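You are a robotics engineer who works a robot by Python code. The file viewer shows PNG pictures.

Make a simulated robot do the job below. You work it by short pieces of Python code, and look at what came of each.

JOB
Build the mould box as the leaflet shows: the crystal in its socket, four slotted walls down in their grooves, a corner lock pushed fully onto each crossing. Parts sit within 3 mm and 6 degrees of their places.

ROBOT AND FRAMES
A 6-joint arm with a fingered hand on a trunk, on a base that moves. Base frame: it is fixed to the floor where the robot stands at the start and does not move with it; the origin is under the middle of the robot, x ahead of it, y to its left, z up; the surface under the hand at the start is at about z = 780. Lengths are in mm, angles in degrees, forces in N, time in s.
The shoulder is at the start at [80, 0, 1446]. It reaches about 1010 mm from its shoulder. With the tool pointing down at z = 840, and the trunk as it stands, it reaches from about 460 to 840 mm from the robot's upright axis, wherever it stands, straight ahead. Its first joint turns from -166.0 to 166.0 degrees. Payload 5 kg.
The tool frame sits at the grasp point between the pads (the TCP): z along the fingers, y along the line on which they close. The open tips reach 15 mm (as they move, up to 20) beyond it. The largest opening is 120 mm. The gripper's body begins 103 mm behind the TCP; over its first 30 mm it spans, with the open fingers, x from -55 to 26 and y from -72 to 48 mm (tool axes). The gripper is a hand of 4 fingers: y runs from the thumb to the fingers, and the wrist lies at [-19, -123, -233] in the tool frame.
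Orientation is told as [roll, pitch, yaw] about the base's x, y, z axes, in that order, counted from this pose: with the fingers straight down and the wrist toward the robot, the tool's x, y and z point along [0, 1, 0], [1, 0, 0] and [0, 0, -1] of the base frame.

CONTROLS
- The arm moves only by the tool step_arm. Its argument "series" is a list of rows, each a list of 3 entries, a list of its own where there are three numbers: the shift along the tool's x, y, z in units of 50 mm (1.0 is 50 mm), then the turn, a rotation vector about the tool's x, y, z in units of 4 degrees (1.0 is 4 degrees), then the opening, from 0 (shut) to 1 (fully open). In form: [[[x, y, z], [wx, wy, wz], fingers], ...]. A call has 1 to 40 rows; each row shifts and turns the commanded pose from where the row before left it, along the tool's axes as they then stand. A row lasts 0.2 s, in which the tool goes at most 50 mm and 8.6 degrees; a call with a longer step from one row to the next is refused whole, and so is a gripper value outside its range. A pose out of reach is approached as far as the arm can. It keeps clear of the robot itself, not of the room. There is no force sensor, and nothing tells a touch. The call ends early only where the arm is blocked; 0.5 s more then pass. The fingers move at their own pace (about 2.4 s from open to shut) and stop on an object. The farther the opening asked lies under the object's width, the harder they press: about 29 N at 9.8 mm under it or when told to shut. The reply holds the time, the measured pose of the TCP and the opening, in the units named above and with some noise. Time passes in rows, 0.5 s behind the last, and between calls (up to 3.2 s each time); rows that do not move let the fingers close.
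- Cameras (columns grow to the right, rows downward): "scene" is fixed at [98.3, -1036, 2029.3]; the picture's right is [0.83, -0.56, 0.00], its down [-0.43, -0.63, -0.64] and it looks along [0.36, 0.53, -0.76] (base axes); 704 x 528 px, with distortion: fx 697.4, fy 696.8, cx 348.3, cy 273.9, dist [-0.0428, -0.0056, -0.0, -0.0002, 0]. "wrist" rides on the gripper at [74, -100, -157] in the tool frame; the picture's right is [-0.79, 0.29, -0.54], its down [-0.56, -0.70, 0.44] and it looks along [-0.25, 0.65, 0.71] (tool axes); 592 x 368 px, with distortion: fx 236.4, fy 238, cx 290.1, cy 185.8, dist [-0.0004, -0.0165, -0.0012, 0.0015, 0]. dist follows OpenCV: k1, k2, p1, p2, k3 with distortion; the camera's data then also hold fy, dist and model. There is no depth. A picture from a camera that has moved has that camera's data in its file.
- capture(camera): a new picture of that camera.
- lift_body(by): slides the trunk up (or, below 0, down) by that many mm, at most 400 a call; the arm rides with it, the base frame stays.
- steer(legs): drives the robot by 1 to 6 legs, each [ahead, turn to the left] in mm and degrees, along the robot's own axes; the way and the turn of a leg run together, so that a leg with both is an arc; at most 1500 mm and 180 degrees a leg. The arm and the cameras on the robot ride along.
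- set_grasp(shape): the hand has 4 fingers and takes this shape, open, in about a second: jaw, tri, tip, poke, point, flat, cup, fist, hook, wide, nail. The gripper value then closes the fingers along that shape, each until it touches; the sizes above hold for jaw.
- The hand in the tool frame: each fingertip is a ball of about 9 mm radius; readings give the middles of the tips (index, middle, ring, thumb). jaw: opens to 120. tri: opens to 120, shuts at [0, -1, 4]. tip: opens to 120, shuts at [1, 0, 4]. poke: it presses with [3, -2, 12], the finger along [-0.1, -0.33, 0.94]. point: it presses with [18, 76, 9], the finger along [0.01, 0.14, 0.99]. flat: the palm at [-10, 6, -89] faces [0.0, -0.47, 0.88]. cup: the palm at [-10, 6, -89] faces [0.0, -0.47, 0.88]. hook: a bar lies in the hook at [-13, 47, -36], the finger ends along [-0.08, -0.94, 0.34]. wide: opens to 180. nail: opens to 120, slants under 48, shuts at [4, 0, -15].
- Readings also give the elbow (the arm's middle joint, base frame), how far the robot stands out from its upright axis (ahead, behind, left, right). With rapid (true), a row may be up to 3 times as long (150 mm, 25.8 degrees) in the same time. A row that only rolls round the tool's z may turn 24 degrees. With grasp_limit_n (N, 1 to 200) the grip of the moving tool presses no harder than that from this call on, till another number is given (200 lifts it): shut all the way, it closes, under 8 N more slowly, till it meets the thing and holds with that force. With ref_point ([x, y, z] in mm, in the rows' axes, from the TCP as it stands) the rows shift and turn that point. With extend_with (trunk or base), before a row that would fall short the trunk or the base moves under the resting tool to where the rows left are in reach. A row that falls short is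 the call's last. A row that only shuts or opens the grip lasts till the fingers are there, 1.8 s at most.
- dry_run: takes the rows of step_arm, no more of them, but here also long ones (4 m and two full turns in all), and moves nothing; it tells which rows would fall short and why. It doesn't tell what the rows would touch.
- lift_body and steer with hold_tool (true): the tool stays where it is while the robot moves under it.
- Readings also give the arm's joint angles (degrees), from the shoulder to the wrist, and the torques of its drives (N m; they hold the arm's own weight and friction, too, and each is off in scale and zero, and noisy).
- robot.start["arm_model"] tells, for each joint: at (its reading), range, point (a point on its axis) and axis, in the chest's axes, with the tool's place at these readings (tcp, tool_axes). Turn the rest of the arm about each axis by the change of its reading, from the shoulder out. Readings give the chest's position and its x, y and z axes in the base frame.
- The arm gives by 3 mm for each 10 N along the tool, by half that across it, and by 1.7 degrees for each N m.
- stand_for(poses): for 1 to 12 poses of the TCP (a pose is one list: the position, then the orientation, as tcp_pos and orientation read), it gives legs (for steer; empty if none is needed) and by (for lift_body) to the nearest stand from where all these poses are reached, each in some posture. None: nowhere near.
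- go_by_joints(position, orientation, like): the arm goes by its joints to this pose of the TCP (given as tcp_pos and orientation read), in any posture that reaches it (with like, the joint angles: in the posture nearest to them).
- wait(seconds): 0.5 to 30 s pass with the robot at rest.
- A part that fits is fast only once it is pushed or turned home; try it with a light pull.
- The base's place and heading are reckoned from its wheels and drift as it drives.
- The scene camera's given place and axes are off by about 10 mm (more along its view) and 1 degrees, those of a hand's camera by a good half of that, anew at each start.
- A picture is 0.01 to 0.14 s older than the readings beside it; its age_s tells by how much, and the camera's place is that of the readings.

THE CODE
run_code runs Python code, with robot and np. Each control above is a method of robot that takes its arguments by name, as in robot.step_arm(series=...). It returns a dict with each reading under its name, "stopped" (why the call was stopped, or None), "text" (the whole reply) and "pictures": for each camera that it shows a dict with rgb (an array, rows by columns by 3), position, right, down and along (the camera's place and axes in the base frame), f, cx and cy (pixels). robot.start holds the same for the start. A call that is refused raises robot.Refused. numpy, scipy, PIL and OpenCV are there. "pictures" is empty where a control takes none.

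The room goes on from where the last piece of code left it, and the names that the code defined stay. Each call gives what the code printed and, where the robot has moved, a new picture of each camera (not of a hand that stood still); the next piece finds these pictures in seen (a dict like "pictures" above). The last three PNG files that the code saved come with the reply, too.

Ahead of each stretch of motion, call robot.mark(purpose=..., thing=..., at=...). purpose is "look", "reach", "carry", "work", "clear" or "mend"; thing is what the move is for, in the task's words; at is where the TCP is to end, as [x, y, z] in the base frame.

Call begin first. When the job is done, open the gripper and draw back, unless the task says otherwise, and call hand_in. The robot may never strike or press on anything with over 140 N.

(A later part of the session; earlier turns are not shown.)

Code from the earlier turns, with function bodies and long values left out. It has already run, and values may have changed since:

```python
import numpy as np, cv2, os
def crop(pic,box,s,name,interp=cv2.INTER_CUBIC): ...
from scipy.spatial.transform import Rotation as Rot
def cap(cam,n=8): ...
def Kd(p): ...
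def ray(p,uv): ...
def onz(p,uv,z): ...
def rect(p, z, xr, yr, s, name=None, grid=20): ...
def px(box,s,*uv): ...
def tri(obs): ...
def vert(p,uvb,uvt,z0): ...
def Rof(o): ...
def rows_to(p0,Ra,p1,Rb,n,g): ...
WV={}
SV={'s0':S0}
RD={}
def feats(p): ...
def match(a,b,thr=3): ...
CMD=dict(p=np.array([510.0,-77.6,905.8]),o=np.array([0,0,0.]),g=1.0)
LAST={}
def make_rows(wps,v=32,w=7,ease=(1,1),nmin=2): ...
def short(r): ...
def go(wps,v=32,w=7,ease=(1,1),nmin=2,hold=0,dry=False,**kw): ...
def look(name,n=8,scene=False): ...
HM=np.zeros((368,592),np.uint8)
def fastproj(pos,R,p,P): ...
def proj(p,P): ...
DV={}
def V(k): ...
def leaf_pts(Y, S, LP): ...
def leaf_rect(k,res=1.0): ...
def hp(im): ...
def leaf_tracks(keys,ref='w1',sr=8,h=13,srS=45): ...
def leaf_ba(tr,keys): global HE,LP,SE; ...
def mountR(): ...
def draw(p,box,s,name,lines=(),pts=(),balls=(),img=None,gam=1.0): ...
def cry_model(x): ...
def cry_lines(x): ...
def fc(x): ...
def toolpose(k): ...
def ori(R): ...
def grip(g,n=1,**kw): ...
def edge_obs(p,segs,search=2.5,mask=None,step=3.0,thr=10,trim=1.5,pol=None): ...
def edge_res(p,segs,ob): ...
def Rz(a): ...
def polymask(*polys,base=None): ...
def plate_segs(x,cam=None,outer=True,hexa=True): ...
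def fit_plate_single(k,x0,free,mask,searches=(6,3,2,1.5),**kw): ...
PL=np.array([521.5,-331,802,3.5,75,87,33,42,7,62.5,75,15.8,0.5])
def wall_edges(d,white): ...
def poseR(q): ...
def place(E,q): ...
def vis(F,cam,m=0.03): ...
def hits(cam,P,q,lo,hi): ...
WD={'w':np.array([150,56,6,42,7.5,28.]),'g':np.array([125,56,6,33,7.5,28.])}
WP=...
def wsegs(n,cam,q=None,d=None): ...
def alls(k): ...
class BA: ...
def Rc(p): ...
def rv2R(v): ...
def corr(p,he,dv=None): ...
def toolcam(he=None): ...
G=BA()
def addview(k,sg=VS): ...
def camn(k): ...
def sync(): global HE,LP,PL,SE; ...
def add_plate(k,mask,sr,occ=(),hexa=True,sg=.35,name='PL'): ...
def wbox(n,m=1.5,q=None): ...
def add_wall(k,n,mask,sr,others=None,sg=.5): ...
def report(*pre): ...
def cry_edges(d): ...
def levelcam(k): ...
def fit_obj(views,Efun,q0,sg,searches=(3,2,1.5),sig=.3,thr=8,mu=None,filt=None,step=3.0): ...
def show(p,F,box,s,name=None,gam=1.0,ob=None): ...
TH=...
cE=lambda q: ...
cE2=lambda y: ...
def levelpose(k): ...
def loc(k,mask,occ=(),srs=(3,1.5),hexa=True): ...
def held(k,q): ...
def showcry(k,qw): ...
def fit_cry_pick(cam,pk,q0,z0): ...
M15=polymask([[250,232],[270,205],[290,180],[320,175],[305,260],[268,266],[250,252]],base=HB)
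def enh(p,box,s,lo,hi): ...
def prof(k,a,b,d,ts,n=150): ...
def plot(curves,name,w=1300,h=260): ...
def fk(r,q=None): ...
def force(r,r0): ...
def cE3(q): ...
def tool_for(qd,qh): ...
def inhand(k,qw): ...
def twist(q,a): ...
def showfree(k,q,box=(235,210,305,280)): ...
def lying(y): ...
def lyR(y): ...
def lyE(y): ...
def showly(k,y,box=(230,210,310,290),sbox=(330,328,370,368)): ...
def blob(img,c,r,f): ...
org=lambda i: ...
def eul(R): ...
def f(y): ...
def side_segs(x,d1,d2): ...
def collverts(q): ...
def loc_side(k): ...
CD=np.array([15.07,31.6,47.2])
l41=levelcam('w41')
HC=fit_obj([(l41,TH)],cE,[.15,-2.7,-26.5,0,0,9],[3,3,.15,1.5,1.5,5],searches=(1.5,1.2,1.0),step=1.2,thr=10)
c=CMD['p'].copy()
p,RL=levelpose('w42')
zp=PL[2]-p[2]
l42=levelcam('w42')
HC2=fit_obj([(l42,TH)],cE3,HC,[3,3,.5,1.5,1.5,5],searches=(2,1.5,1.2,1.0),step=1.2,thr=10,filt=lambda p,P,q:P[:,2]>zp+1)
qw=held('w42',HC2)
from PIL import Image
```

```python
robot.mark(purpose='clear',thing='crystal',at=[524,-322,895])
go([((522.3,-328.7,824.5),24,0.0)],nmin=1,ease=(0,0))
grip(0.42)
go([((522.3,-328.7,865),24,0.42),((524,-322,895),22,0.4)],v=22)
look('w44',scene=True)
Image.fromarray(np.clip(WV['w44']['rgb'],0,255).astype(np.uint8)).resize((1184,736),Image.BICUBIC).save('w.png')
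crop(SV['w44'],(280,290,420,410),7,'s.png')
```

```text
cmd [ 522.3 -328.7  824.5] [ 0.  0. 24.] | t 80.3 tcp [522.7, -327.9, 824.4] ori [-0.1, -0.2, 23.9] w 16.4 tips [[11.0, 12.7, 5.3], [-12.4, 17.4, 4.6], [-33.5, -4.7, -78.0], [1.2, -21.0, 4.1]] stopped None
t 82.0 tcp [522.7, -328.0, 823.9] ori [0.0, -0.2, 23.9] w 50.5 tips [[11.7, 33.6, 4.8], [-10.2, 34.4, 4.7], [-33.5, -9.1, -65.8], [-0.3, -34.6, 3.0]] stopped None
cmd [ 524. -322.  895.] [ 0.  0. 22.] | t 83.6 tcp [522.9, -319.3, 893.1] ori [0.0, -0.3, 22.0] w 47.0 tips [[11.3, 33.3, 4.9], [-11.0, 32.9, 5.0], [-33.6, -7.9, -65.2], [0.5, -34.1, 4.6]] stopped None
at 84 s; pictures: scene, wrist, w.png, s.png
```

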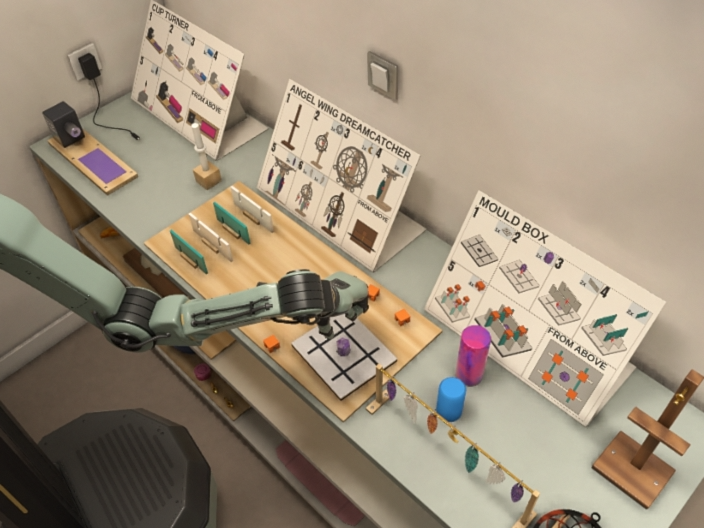

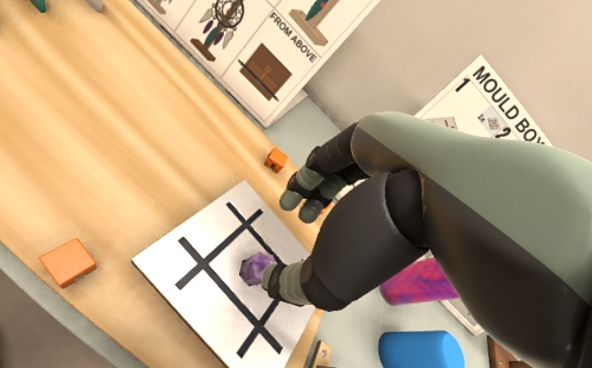

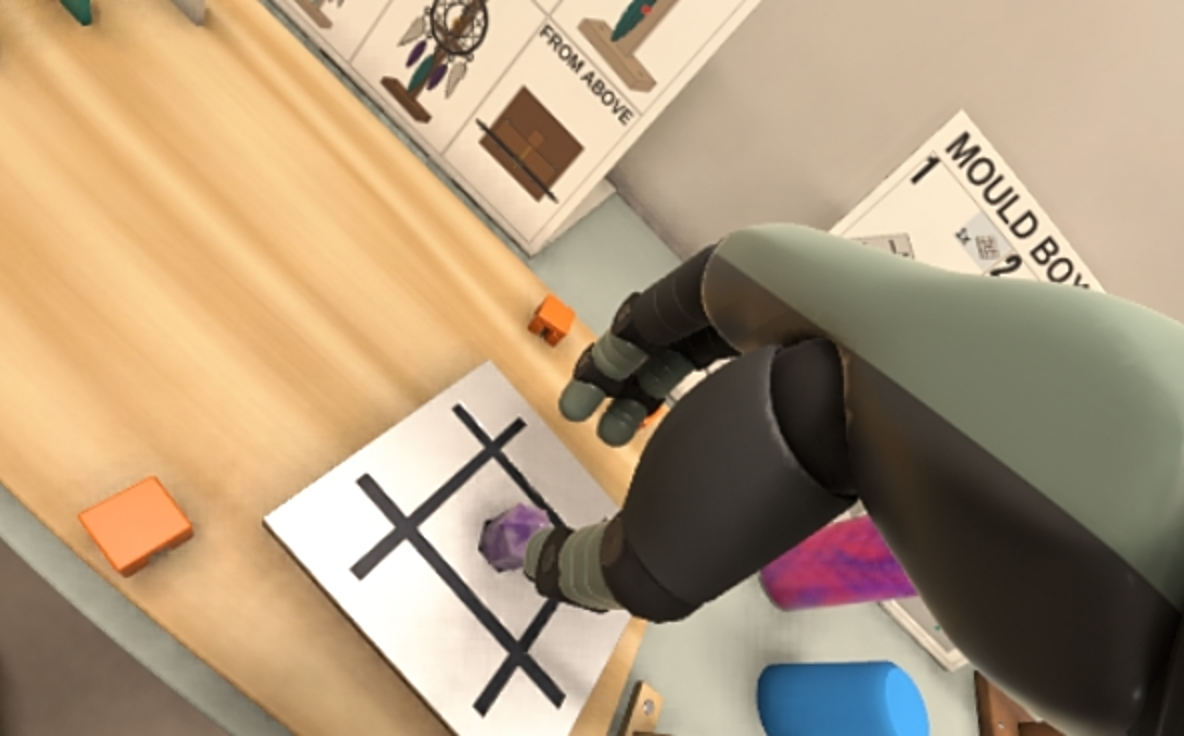

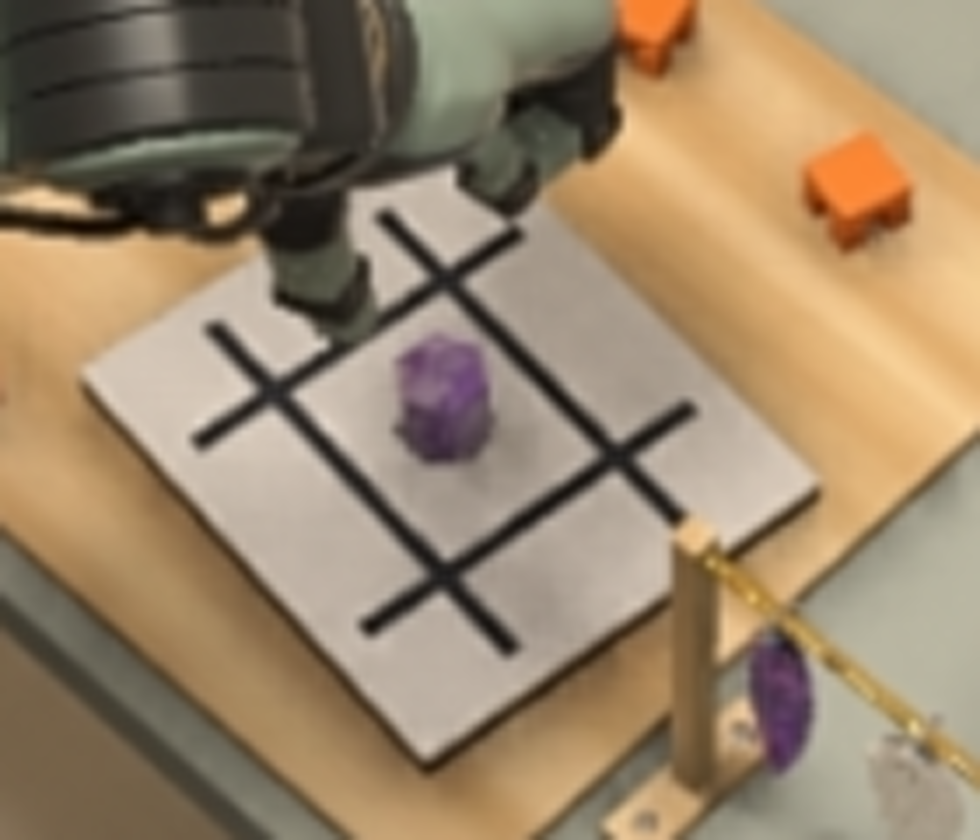

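```python
print(CD)
cbox=(np.r_[PL[:2],798,0,0,0],(-17,-17,0),(17,17,48))
loc('w44',HM,occ=[cbox],hexa=False)
k='w44'
m=polymask([(262,262),(330,240),(592,100),(592,368),(300,330),(262,296)])
qc=fit_obj([(V(k),m),(V('S:'+k),np.zeros((528,704),np.uint8))],cE,[522.9,-331.3,798.2,0,0,32],[2,2,2,3,3,6],searches=(2,1.5,1.2),step=1.5)
F=cE(qc)
a=draw(V(k),(225,235,305,305),10,None,lines=F[vis(F,V(k)['position'])][:,:2])
b=draw(V('S:'+k),(320,322,370,372),14,None,lines=F[vis(F,V('S:'+k)['position'])][:,:2])
Image.fromarray(np.hstack([a,b])).save('c.png')
```

```text
[15.07 31.6  47.2 ]
w44 tool [ 523.54 -319.55  894.83] [-0.09 -0.07 22.1 ] cmd [ 524. -322.  895.] [ 0.  0. 22.] dv [-0.81 -0.49 -0.11 -0.04  0.02 -0.02]
fit [ 523.32 -331.7   798.96   -0.91    0.16   35.04] +- [0.19 0.12 0.27 0.33 0.3  0.42] [79, 49] 0.29
at 84 s; pictures: c.png
```

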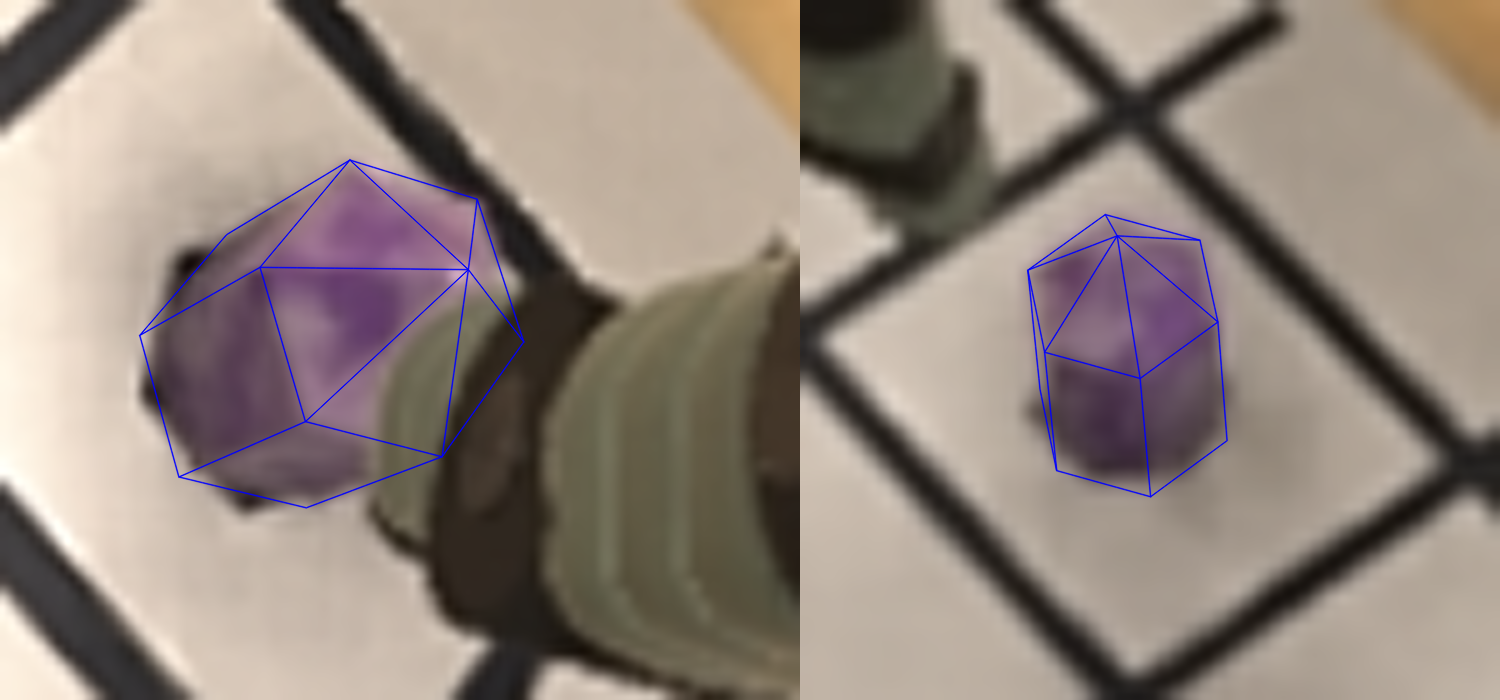

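```python
q=WP['w1'];tgt=np.array([q[0],q[1],840.])
robot.mark(purpose='reach',thing='white slotted wall',at=tgt.tolist())
go([((545,-130,905),16,0.33),((570,100,888),10.5,0.27),((q[0],q[1],864),9.9,0.26),(tgt,9.9,0.25)],v=36)
look('w45',scene=True)
k='w45'
L=np.concatenate([wsegs(n,V(k)['position']) for n in WP])
draw(V(k),(0,0,592,368),2,'w.png',lines=L)
```

```text
cmd [573.89 138.14 840.  ] [0.  0.  9.9] | t 87.4 tcp [574.6, 138.8, 839.5] ori [-0.1, 0.2, 10.1] w 30.0 tips [[10.4, 24.0, 4.4], [-11.1, 24.4, 4.7], [-33.2, -8.1, -64.2], [1.6, -25.9, 3.9]] stopped None
at 87 s; pictures: scene, wrist, w.png
```

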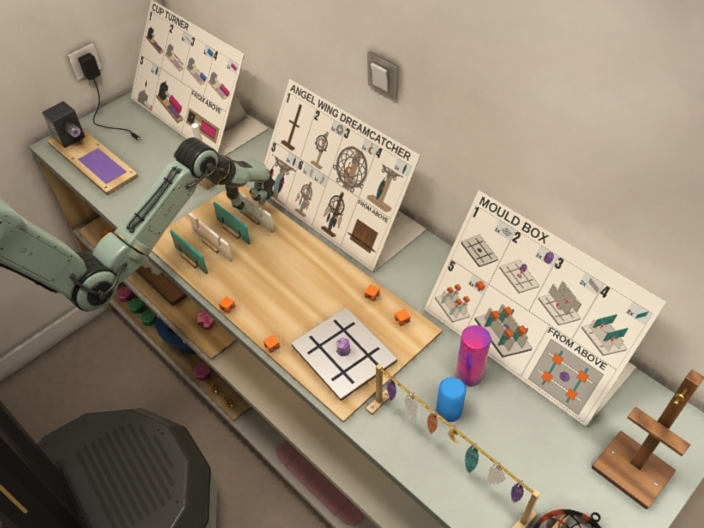

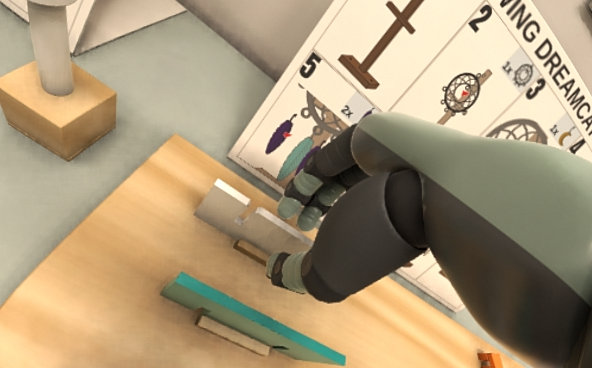

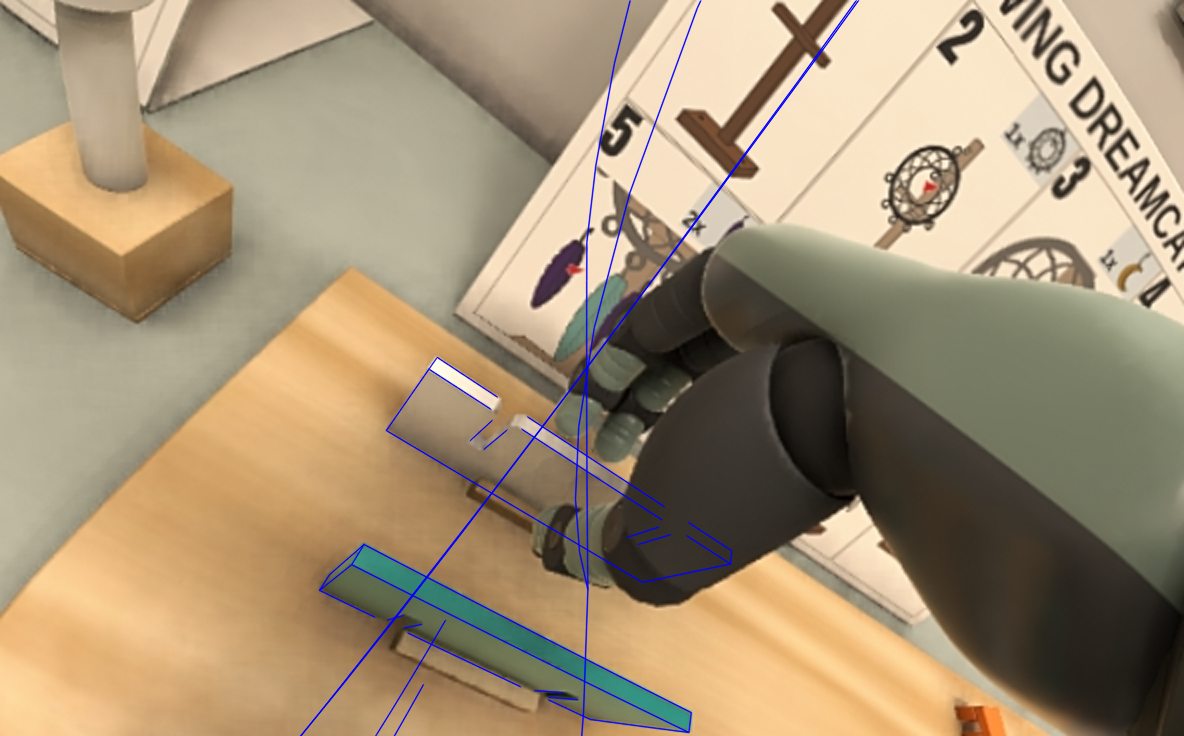

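```python
grip(0.0,grasp_limit_n=25)
look('w46',scene=True)
k='w46'
draw(V(k),(180,160,380,310),6,'w.png',lines=wsegs('w1',V(k)['position']))
crop(SV[k],(215,170,295,240),12,'s.png')
```

```text
t 89.3 tcp [574.7, 138.7, 839.6] ori [-0.1, 0.1, 10.1] w 1.8 tips [[11.5, 9.9, 5.3], [-10.9, 10.1, 4.5], [-33.0, -7.5, -70.6], [-0.1, -8.7, 3.1]] stopped None
at 89 s; pictures: scene, wrist, w.png, s.png
```

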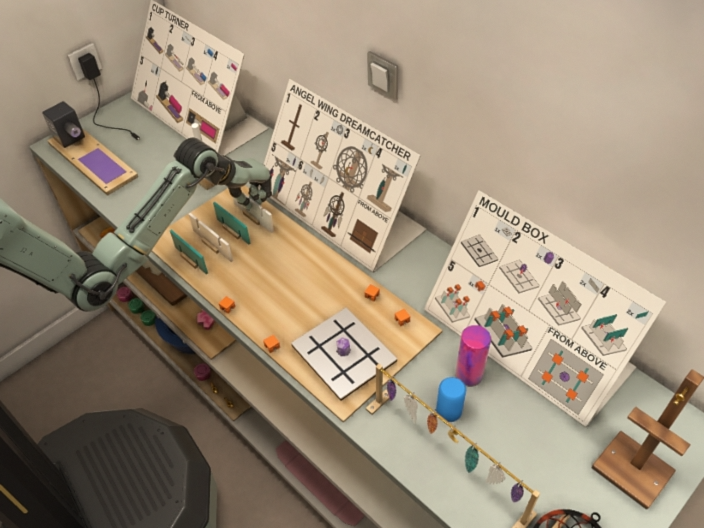

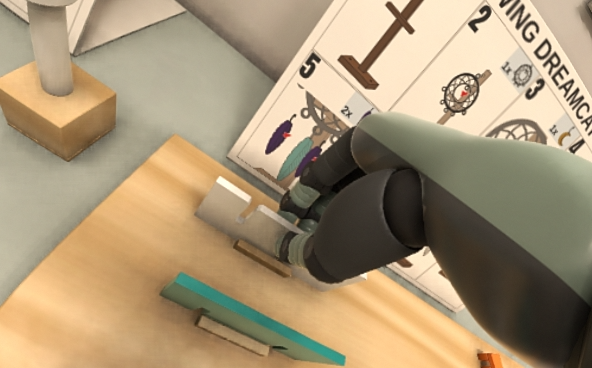

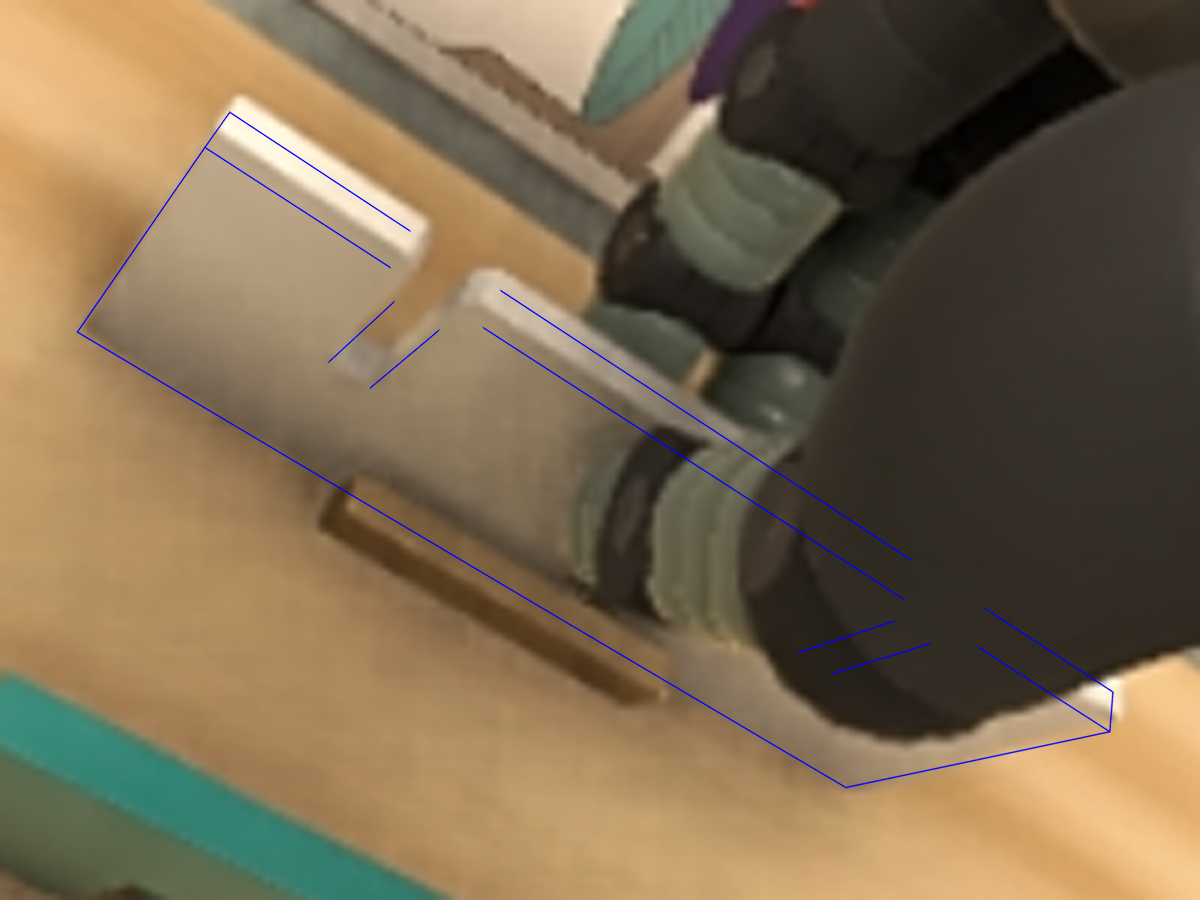

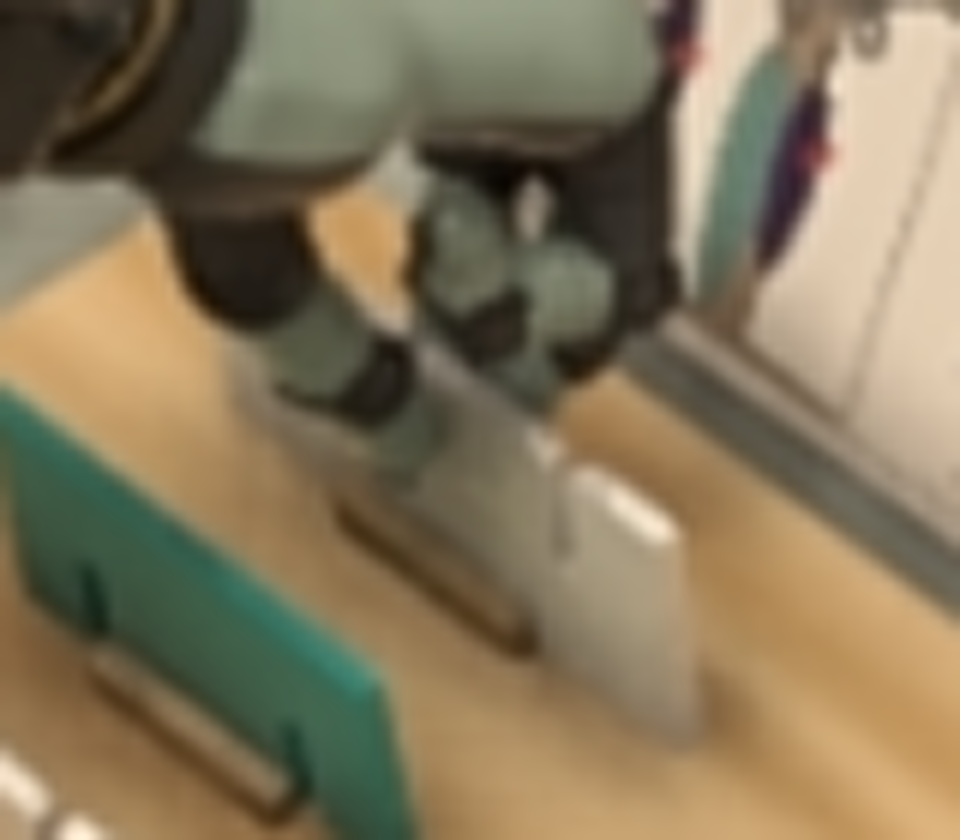

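```python
def plpt(x,y,z=0): return np.r_[PL[:2]+Rz(PL[3])[:2,:2]@np.array([x,y]),PL[2]+z]
print(plpt(33.07,0))
robot.mark(purpose='carry',thing='white slotted wall',at=[556,-329.6,850])
go([((573.9,138.1,866),9.9,0),((572,110,895),9.5,0),((562,-150,912),5,0),((557,-305,900),3.1,0),((556.5,-329.6,872),2.92,0)],v=32)
look('w47',scene=True)
k='w47'
qh0=inhand('w45',WP['w1']);print(qh0)
q=held(k,qh0)
draw(V(k),(180,160,380,310),6,'w.png',lines=wsegs('w1',V(k)['position'],q))
crop(SV[k],(290,280,410,400),8,'s.png')
```

```text
[ 555.95 -329.56  802.12]
cmd [ 556.5 -329.6  872. ] [0.   0.   2.92] | t 93.8 tcp [557.0, -330.1, 872.4] ori [-0.1, -0.1, 3.0] w 1.1 tips [[11.5, 9.9, 5.3], [-10.6, 10.2, 3.7], [-32.5, -5.4, -78.0], [-0.1, -8.7, 3.1]] stopped None
[ -0.56  -0.4  -51.39   0.18  -0.24  -0.23]
at 94 s; pictures: scene, wrist, w.png, s.png
```

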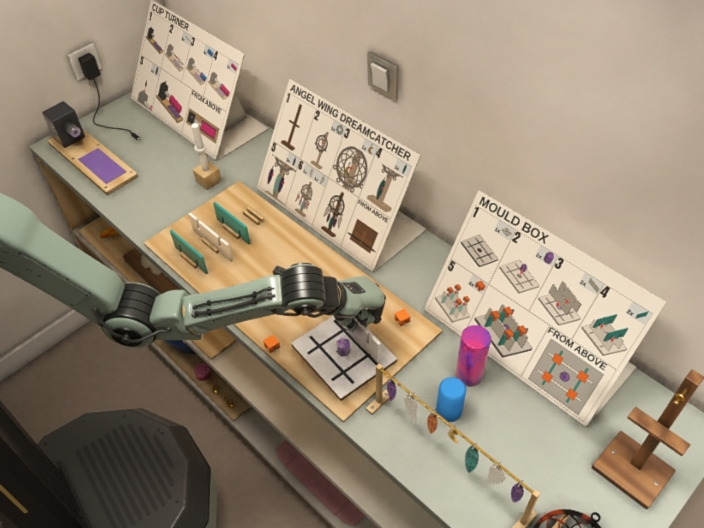

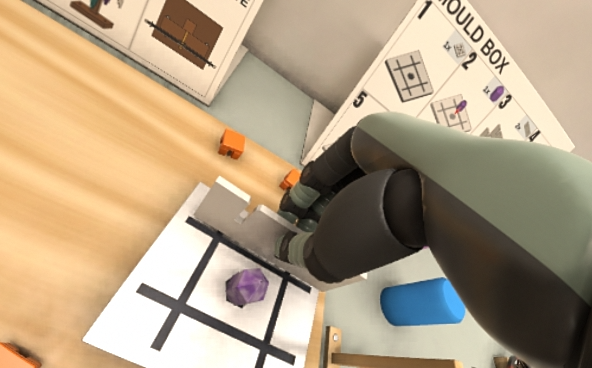

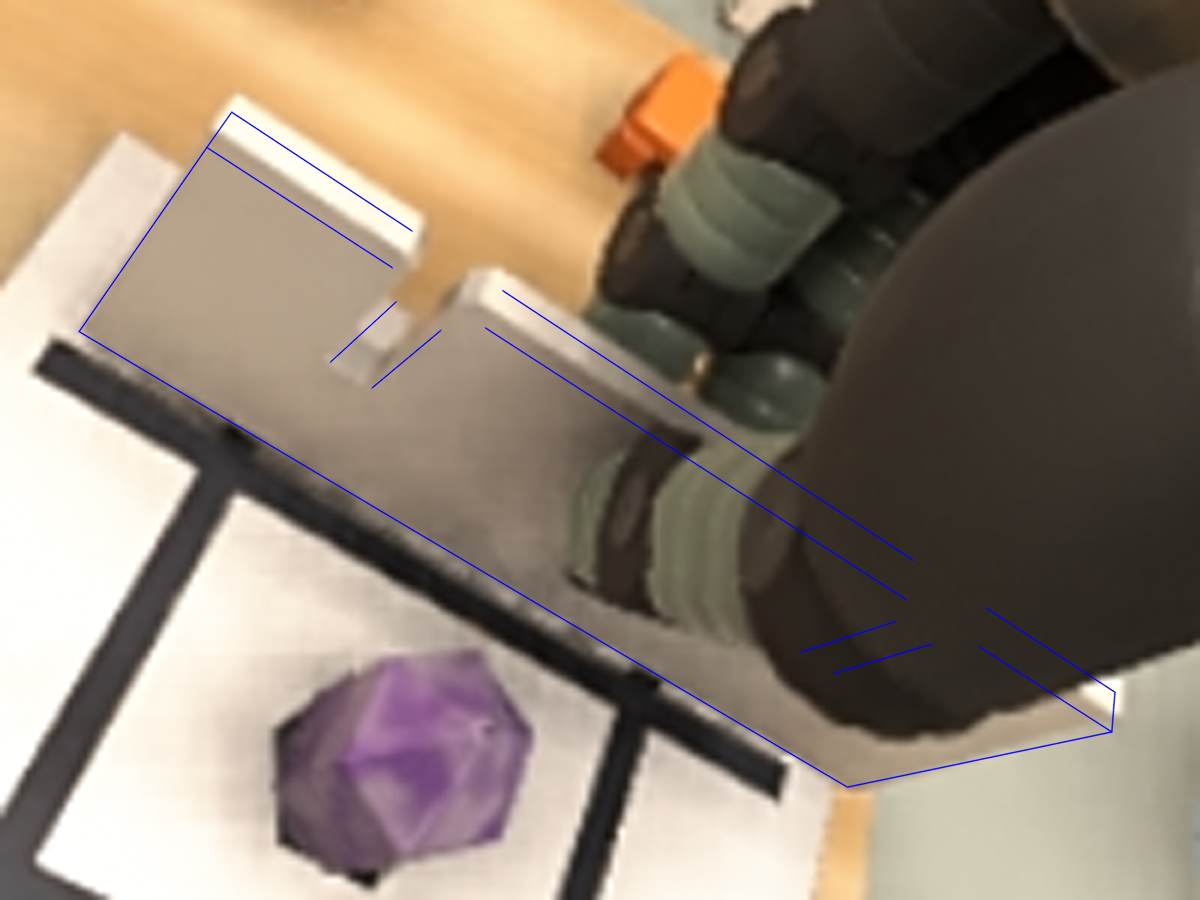

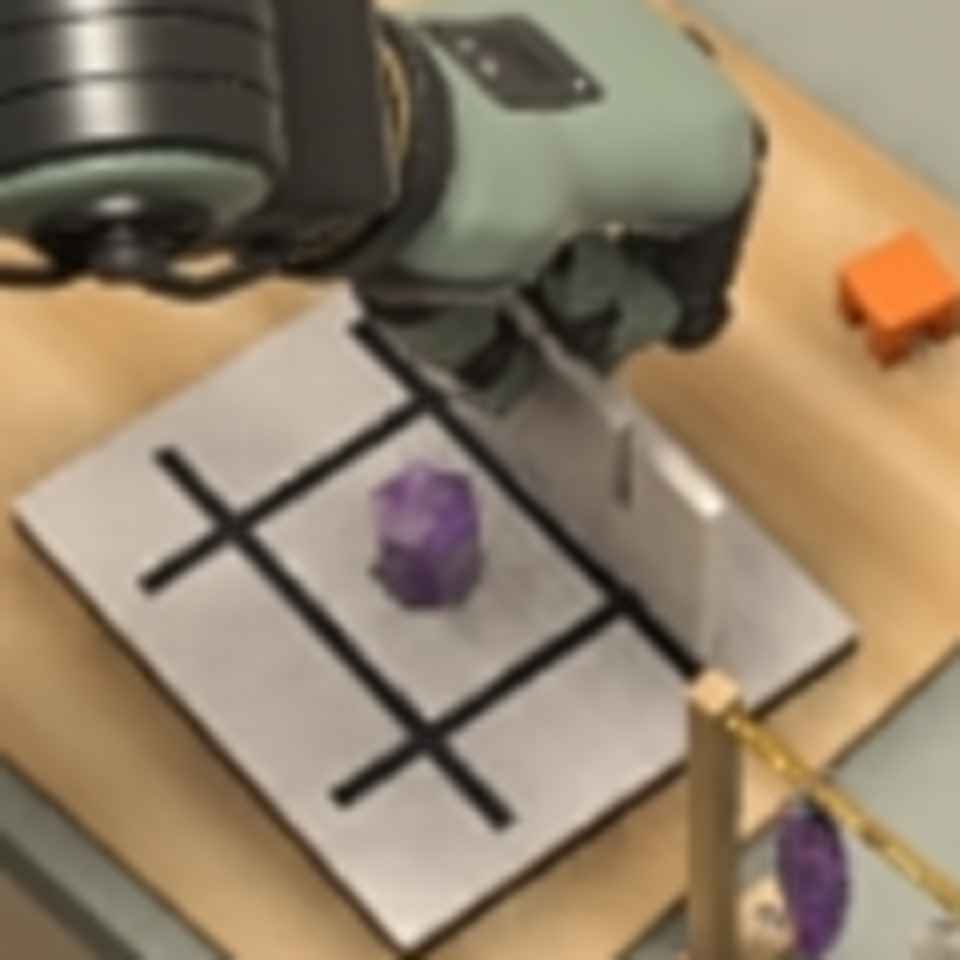

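```python
bx=(180,160,380,310)
P=np.array([(556,590),(566,490),(645,415),(715,418),(785,425),(825,300),(900,150),(1200,40),(2500,40),(2500,1250),(1900,1250),(1400,620),(1200,665),(1060,705),(930,752),(820,735),(720,662),(620,628)])/6+[180,160]
MW=polymask(P)
MWF=polymask(np.array([(575,330),(590,260),(650,170),(720,50),(1200,-300),(1200,100),(800,470)])/6+[180,160],base=MW)
k='w47'
q=held(k,np.array([-1.2,-0.4,-51.2,0,2.5,0]))
loc(k,MWF,occ=[cbox,wbox('w1',3,q)],hexa=False)
q=held(k,np.array([-1.2,-0.4,-51.2,0,2.5,0]))
wE=lambda q:place(wall_edges(WD['w'],True),q)
gE=lambda q:place(wall_edges(WD['g'],False),q)
SM=np.zeros((528,704),np.uint8);cv2.fillPoly(SM,[np.array([(290,280),(390,280),(390,326),(366,332),(350,335),(330,322),(290,322)],np.int32)],1);cv2.fillPoly(SM,[np.array([(375,363),(384,363),(420,400),(375,400)],np.int32)],1)
q1=fit_obj([(V(k),MW)],wE,q,[2,2,2,2,3,2],searches=(3,2,1.5),step=1.5)
q2=fit_obj([(V(k),MW),(V('S:'+k),SM)],wE,q1,[2,2,2,2,3,2],searches=(1.5,1.5),step=1.5,thr=6)
print(inhand(k,q1),inhand(k,q2))
def showw(k,q,n='w1',box=bx,s=6,name='w.png',O=None):
    c=draw(V(k),box,s,None,lines=wsegs(n,V(k)['position'],q))
    Image.fromarray(c).save(name)
showw(k,q2)
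draw(V('S:'+k),(325,305,405,385),12,'s.png',lines=wsegs('w1',V('S:'+k)['position'],q2));
```

```text
w47 tool [ 556.93 -330.88  872.02] [0.06 0.03 3.06] cmd [ 556.5 -329.6  872. ] [0.   0.   2.92] dv [-0.61  0.84 -0.95  0.01  0.04  0.04]
fit [ 553.46 -330.98  821.28   -0.04    4.88    2.79] +- [0.1  0.09 0.2  0.12 0.08 0.08] [244] 0.2
fit [ 553.58 -331.03  821.02   -0.06    4.98    2.81] +- [0.1  0.09 0.2  0.12 0.08 0.08] [249, 55] 0.21
[ -3.44   0.03 -50.74  -0.1    4.85  -0.27] [ -3.33  -0.03 -51.01  -0.12   4.95  -0.25]
at 94 s; pictures: w.png, s.png
```

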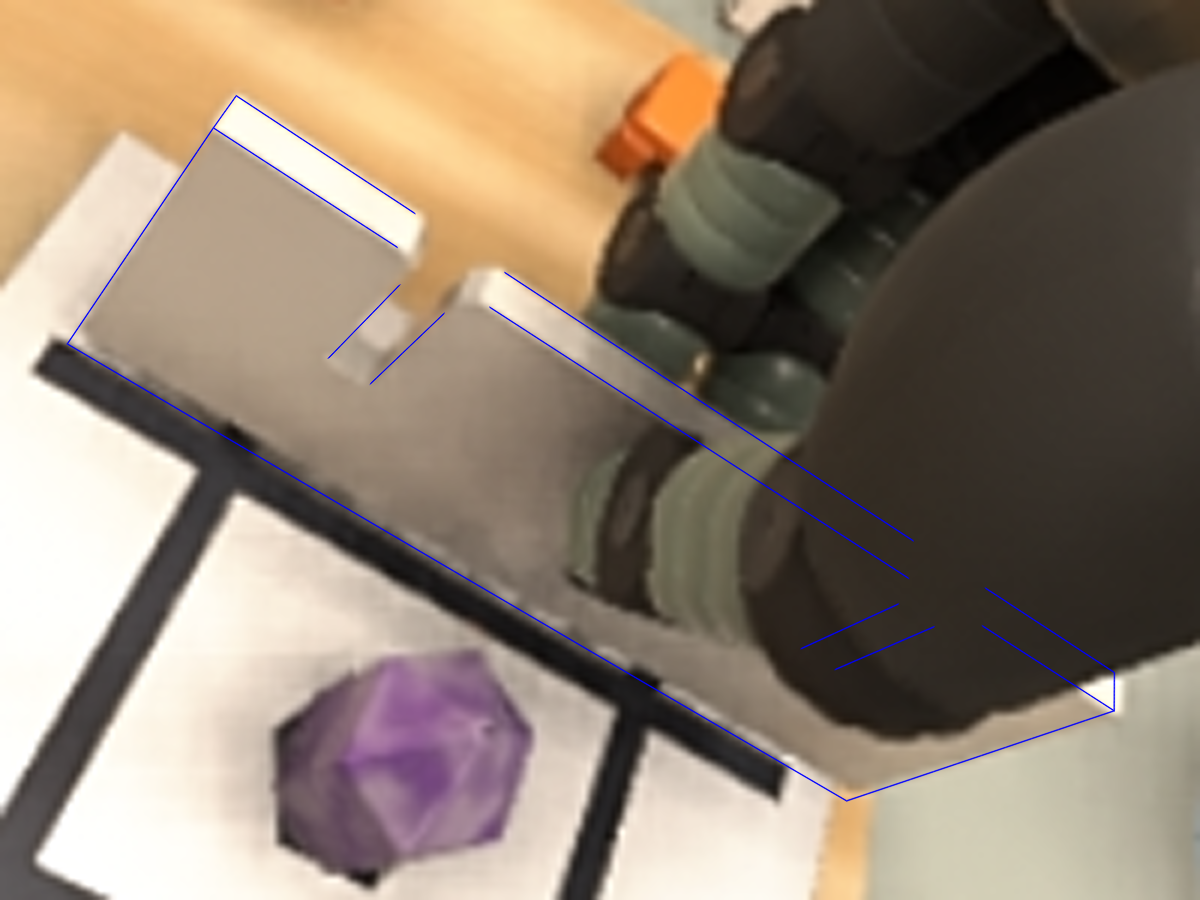

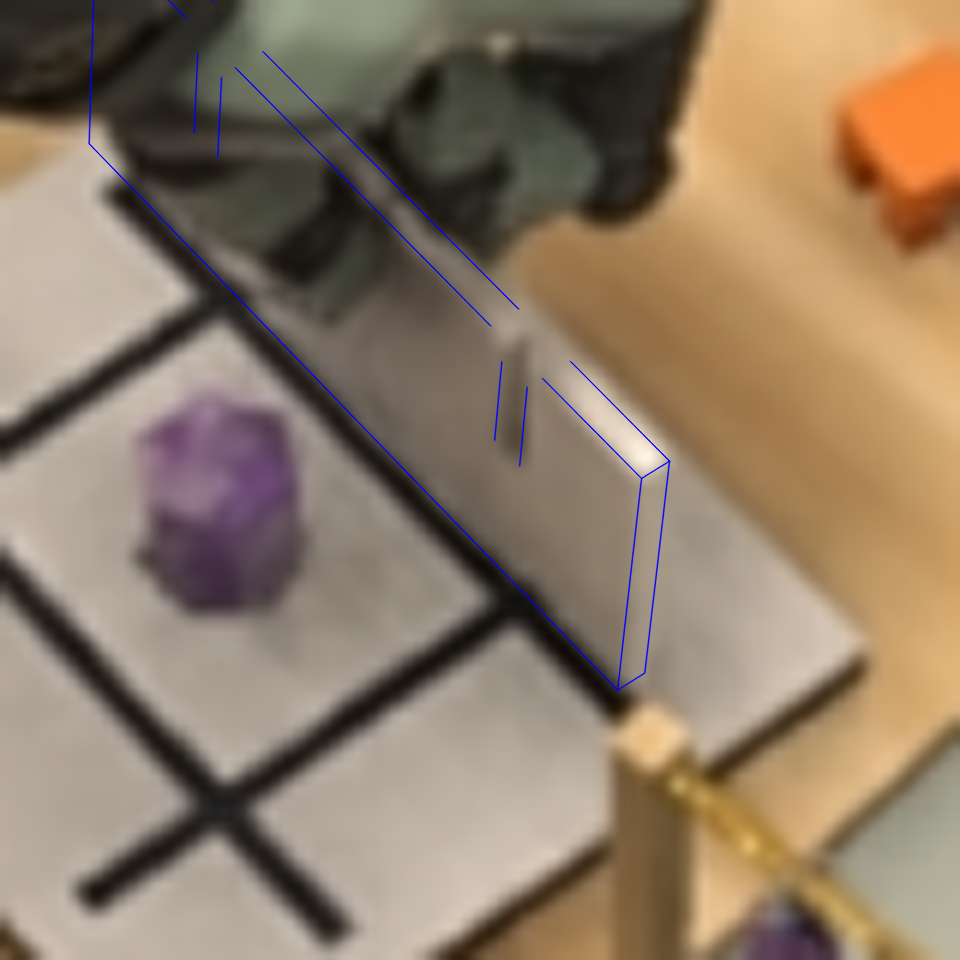

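```python
q=held(k,np.array([-0.8,-0.2,-51.2,0,2.3,-0.2]))
q1=fit_obj([(V(k),MW)],wE,q,[1,1,1,1,1,1],searches=(1.2,1.0,1.0),step=1.0)
print(inhand(k,q1))
a=draw(V(k),(182,170,262,245),9,None)
b=draw(V(k),(182,170,262,245),9,None,lines=wsegs('w1',V(k)['position'],q1))
Image.fromarray(np.hstack([a,b])).save('w.png')
a=draw(V(k),(275,250,375,305),12,None)
b=draw(V(k),(275,250,375,305),12,None,lines=wsegs('w1',V(k)['position'],q1))
Image.fromarray(np.vstack([a,b])).save('w2.png')
```

```text
fit [ 555.52 -331.15  821.77   -0.45    2.45    2.38] +- [0.07 0.06 0.14 0.08 0.05 0.05] [357] 0.1
[ -1.4   -0.25 -50.25  -0.51   2.42  -0.68]
at 94 s; pictures: w.png, w2.png
```

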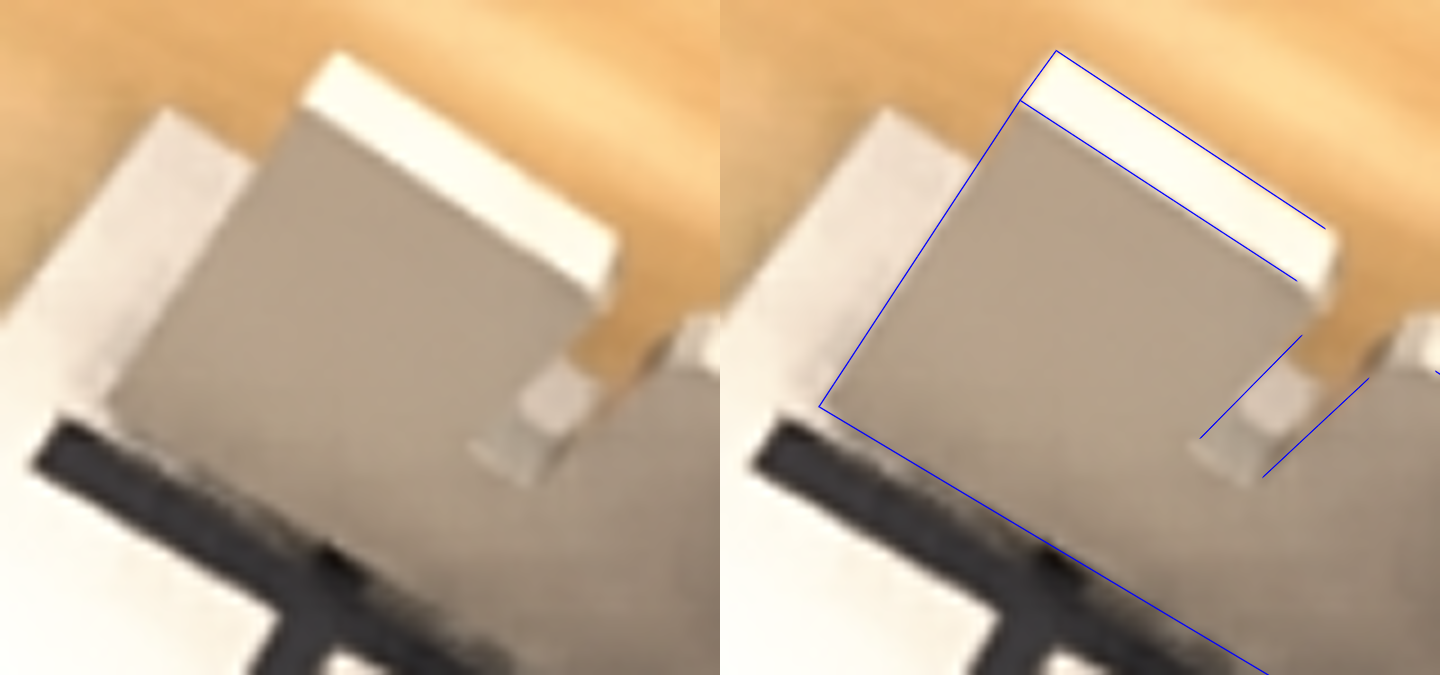

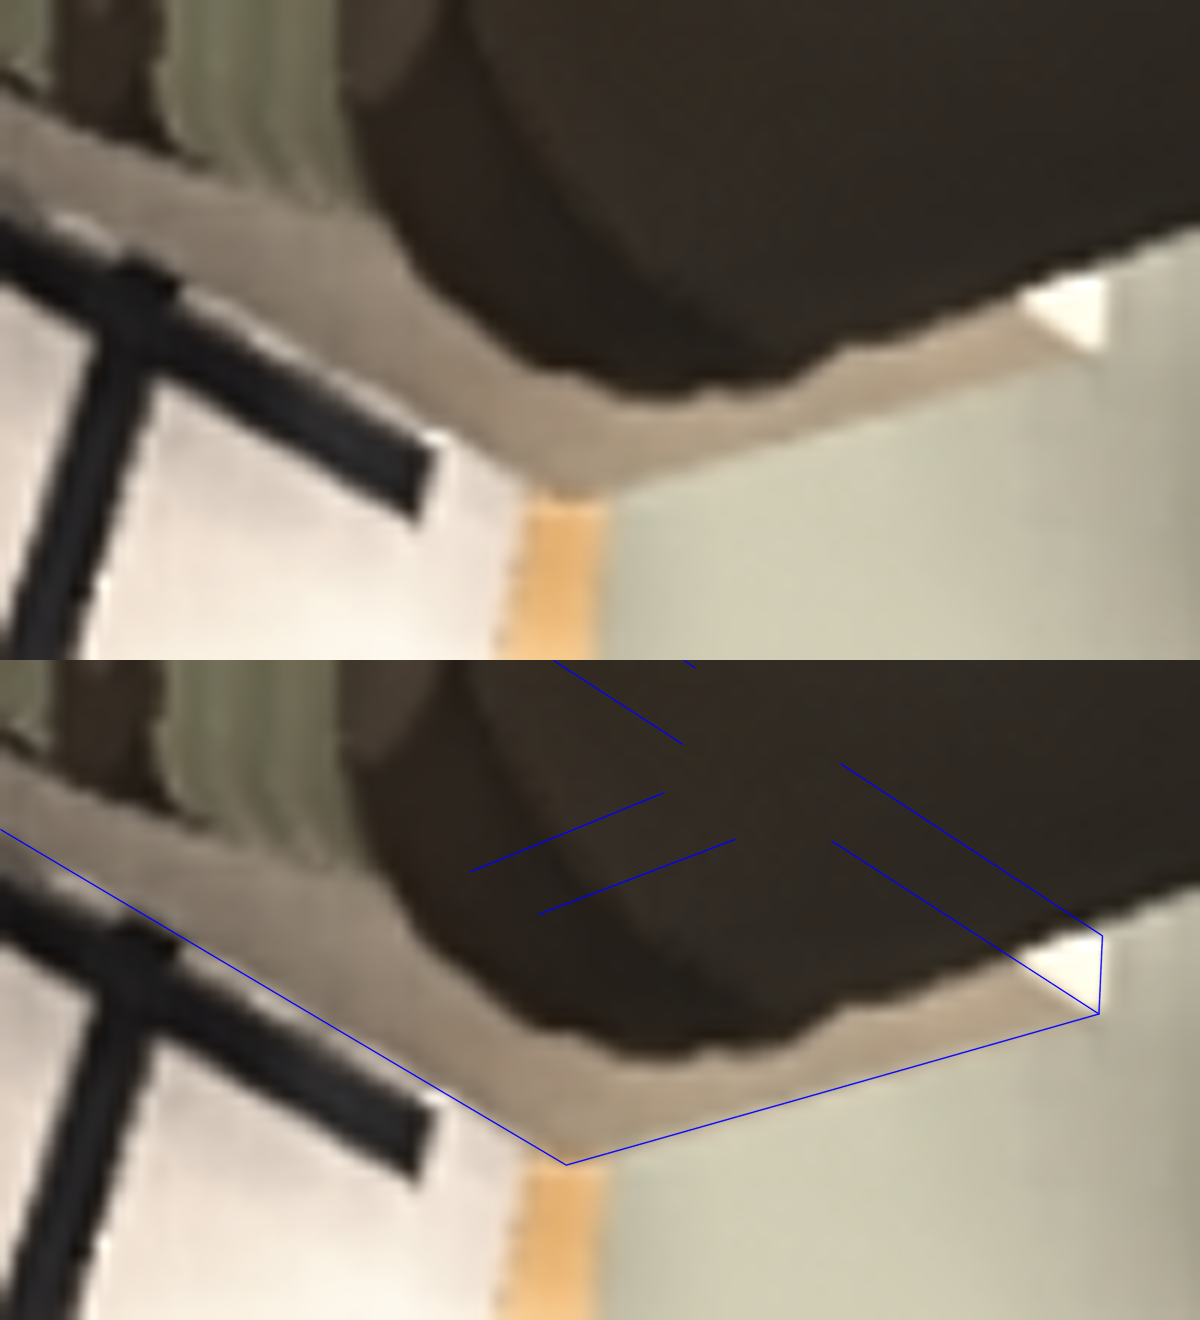

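```python
k='w47'
# differential check on the rack views
for kk in ['w45','w46']:
    add_wall(kk,'g1',HM,2.0,others=[]) if kk in DV else (addview(kk),add_wall(kk,'g1',HM,2.0,others=[]))
G.solve(3);sync()
hold_f=lambda p,P,q:~hits(p['position'],P,WP['w1'],(-14,-33,-1),(14,33,9))
qa=fit_obj([(V('w45'),HM)],wE,WP['w1'],[1,1,1,1,1,1],searches=(1.5,1.0,1.0),step=1.0,filt=hold_f);print('w45',inhand('w45',qa),inhand('w45',WP['w1']))
qb=fit_obj([(V('w46'),MW)],wE,WP['w1']+[0,0,0,0,2.3,0],[1,1,1,1,1,1],searches=(1.5,1.0,1.0),step=1.0,filt=hold_f);print('w46',inhand('w46',qb))
mu=held(k,np.array([-0.9,-0.4,-51.3,0.1,2.3,-0.3]))
q2=fit_obj([(V(k),MW)],wE,q1,[1,1,.1,.06,1,1],searches=(1.0,1.0),step=1.0,mu=mu);print(inhand(k,q2))
q3=fit_obj([(V(k),MW),(V('S:'+k),SM)],wE,q1,[1,1,1,1,1,1],searches=(1.0,1.0),step=1.0,mu=mu,thr=6);print(inhand(k,q3))
```

```text
fit [573.5  138.34 788.41   0.03  -0.28   9.94] +- [0.19 0.1  0.36 0.12 0.09 0.13] [183] 0.07
w45 [ -0.92  -0.02 -50.63   0.19  -0.47  -0.21] [ -0.65  -0.11 -50.9    0.19  -0.26  -0.22]
fit [573.18 137.58 788.9   -0.47   2.59   9.43] +- [0.07 0.06 0.14 0.07 0.06 0.05] [305] 0.07
w46 [ -1.58  -0.54 -50.42  -0.34   2.51  -0.72]
fit [ 555.71 -331.01  821.05   -0.07    2.49    2.4 ] +- [0.05 0.04 0.08 0.05 0.05 0.04] [337] 0.14
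[ -1.21  -0.13 -50.99  -0.13   2.46  -0.66]
fit [ 555.57 -331.23  821.54   -0.47    2.49    2.37] +- [0.07 0.06 0.14 0.08 0.05 0.05] [354, 70] 0.12
[ -1.36  -0.34 -50.49  -0.53   2.47  -0.69]
at 94 s; pictures: none, as the robot has not moved
```

```python
qh=np.array([-1.35,-0.3,-50.6,-0.35,2.47,-0.68])
GF=np.r_[plpt(33.07,0),0,0,PL[3]]
p,o=tool_for(GF+[0,0,3,0,0,0],qh);print(p,o)
go([(p+[-0.3,0.3,0],o,0)],v=8,w=2,hold=1)
look('w48',scene=True)
def meas(k,qh,E=None,n='w1',mask=None,occ=(),srs=(1.2,1.0,1.0),sg=(1,1,.3,.3,1,1),filt=None):
    E=wE if E is None else E;mask=MW if mask is None else mask
    loc(k,MWF,occ=[cbox,wbox(n,3,held(k,qh))]+list(occ),hexa=False)
    q=fit_obj([(V(k),mask)],E,held(k,qh),sg,searches=srs,step=1.0,filt=filt)
    print('inhand',inhand(k,q));print('on plate',onplate(q));return q
def onplate(q): return np.r_[Rz(PL[3]).T@(q[:3]-PL[:3]),Rot.from_matrix(Rz(PL[3]).T@poseR(q)).as_euler('xyz',degrees=True)]
k='w48';q=meas(k,qh);showw(k,q)
```

```text
[ 555.06 -329.68  855.79] [ 0.32 -2.47  3.59]
cmd [ 554.76 -329.38  855.79] [ 0.32 -2.47  3.59] | t 95.1 tcp [553.2, -330.0, 854.9] ori [0.5, -2.5, 3.6] w 1.1 tips [[11.5, 9.9, 5.3], [-10.6, 10.2, 3.7], [-32.5, -5.4, -78.0], [-0.1, -8.7, 3.1]] stopped None
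w48 tool [ 553.77 -329.73  855.26] [ 0.54 -2.45  3.76] cmd [ 554.76 -329.38  855.79] [ 0.32 -2.47  3.59] dv [ 0.15  0.24 -0.05 -0.03 -0.02  0.02]
fit [ 553.71 -329.21  804.29    0.47    0.99    3.19] +- [0.07 0.07 0.13 0.08 0.05 0.05] [389] 0.12
inhand [ -2.21   0.05 -50.93  -0.1    3.44  -0.6 ]
on plate [30.93  0.55  2.12  0.47  0.99  0.26]
at 95 s; pictures: scene, wrist, w.png
```

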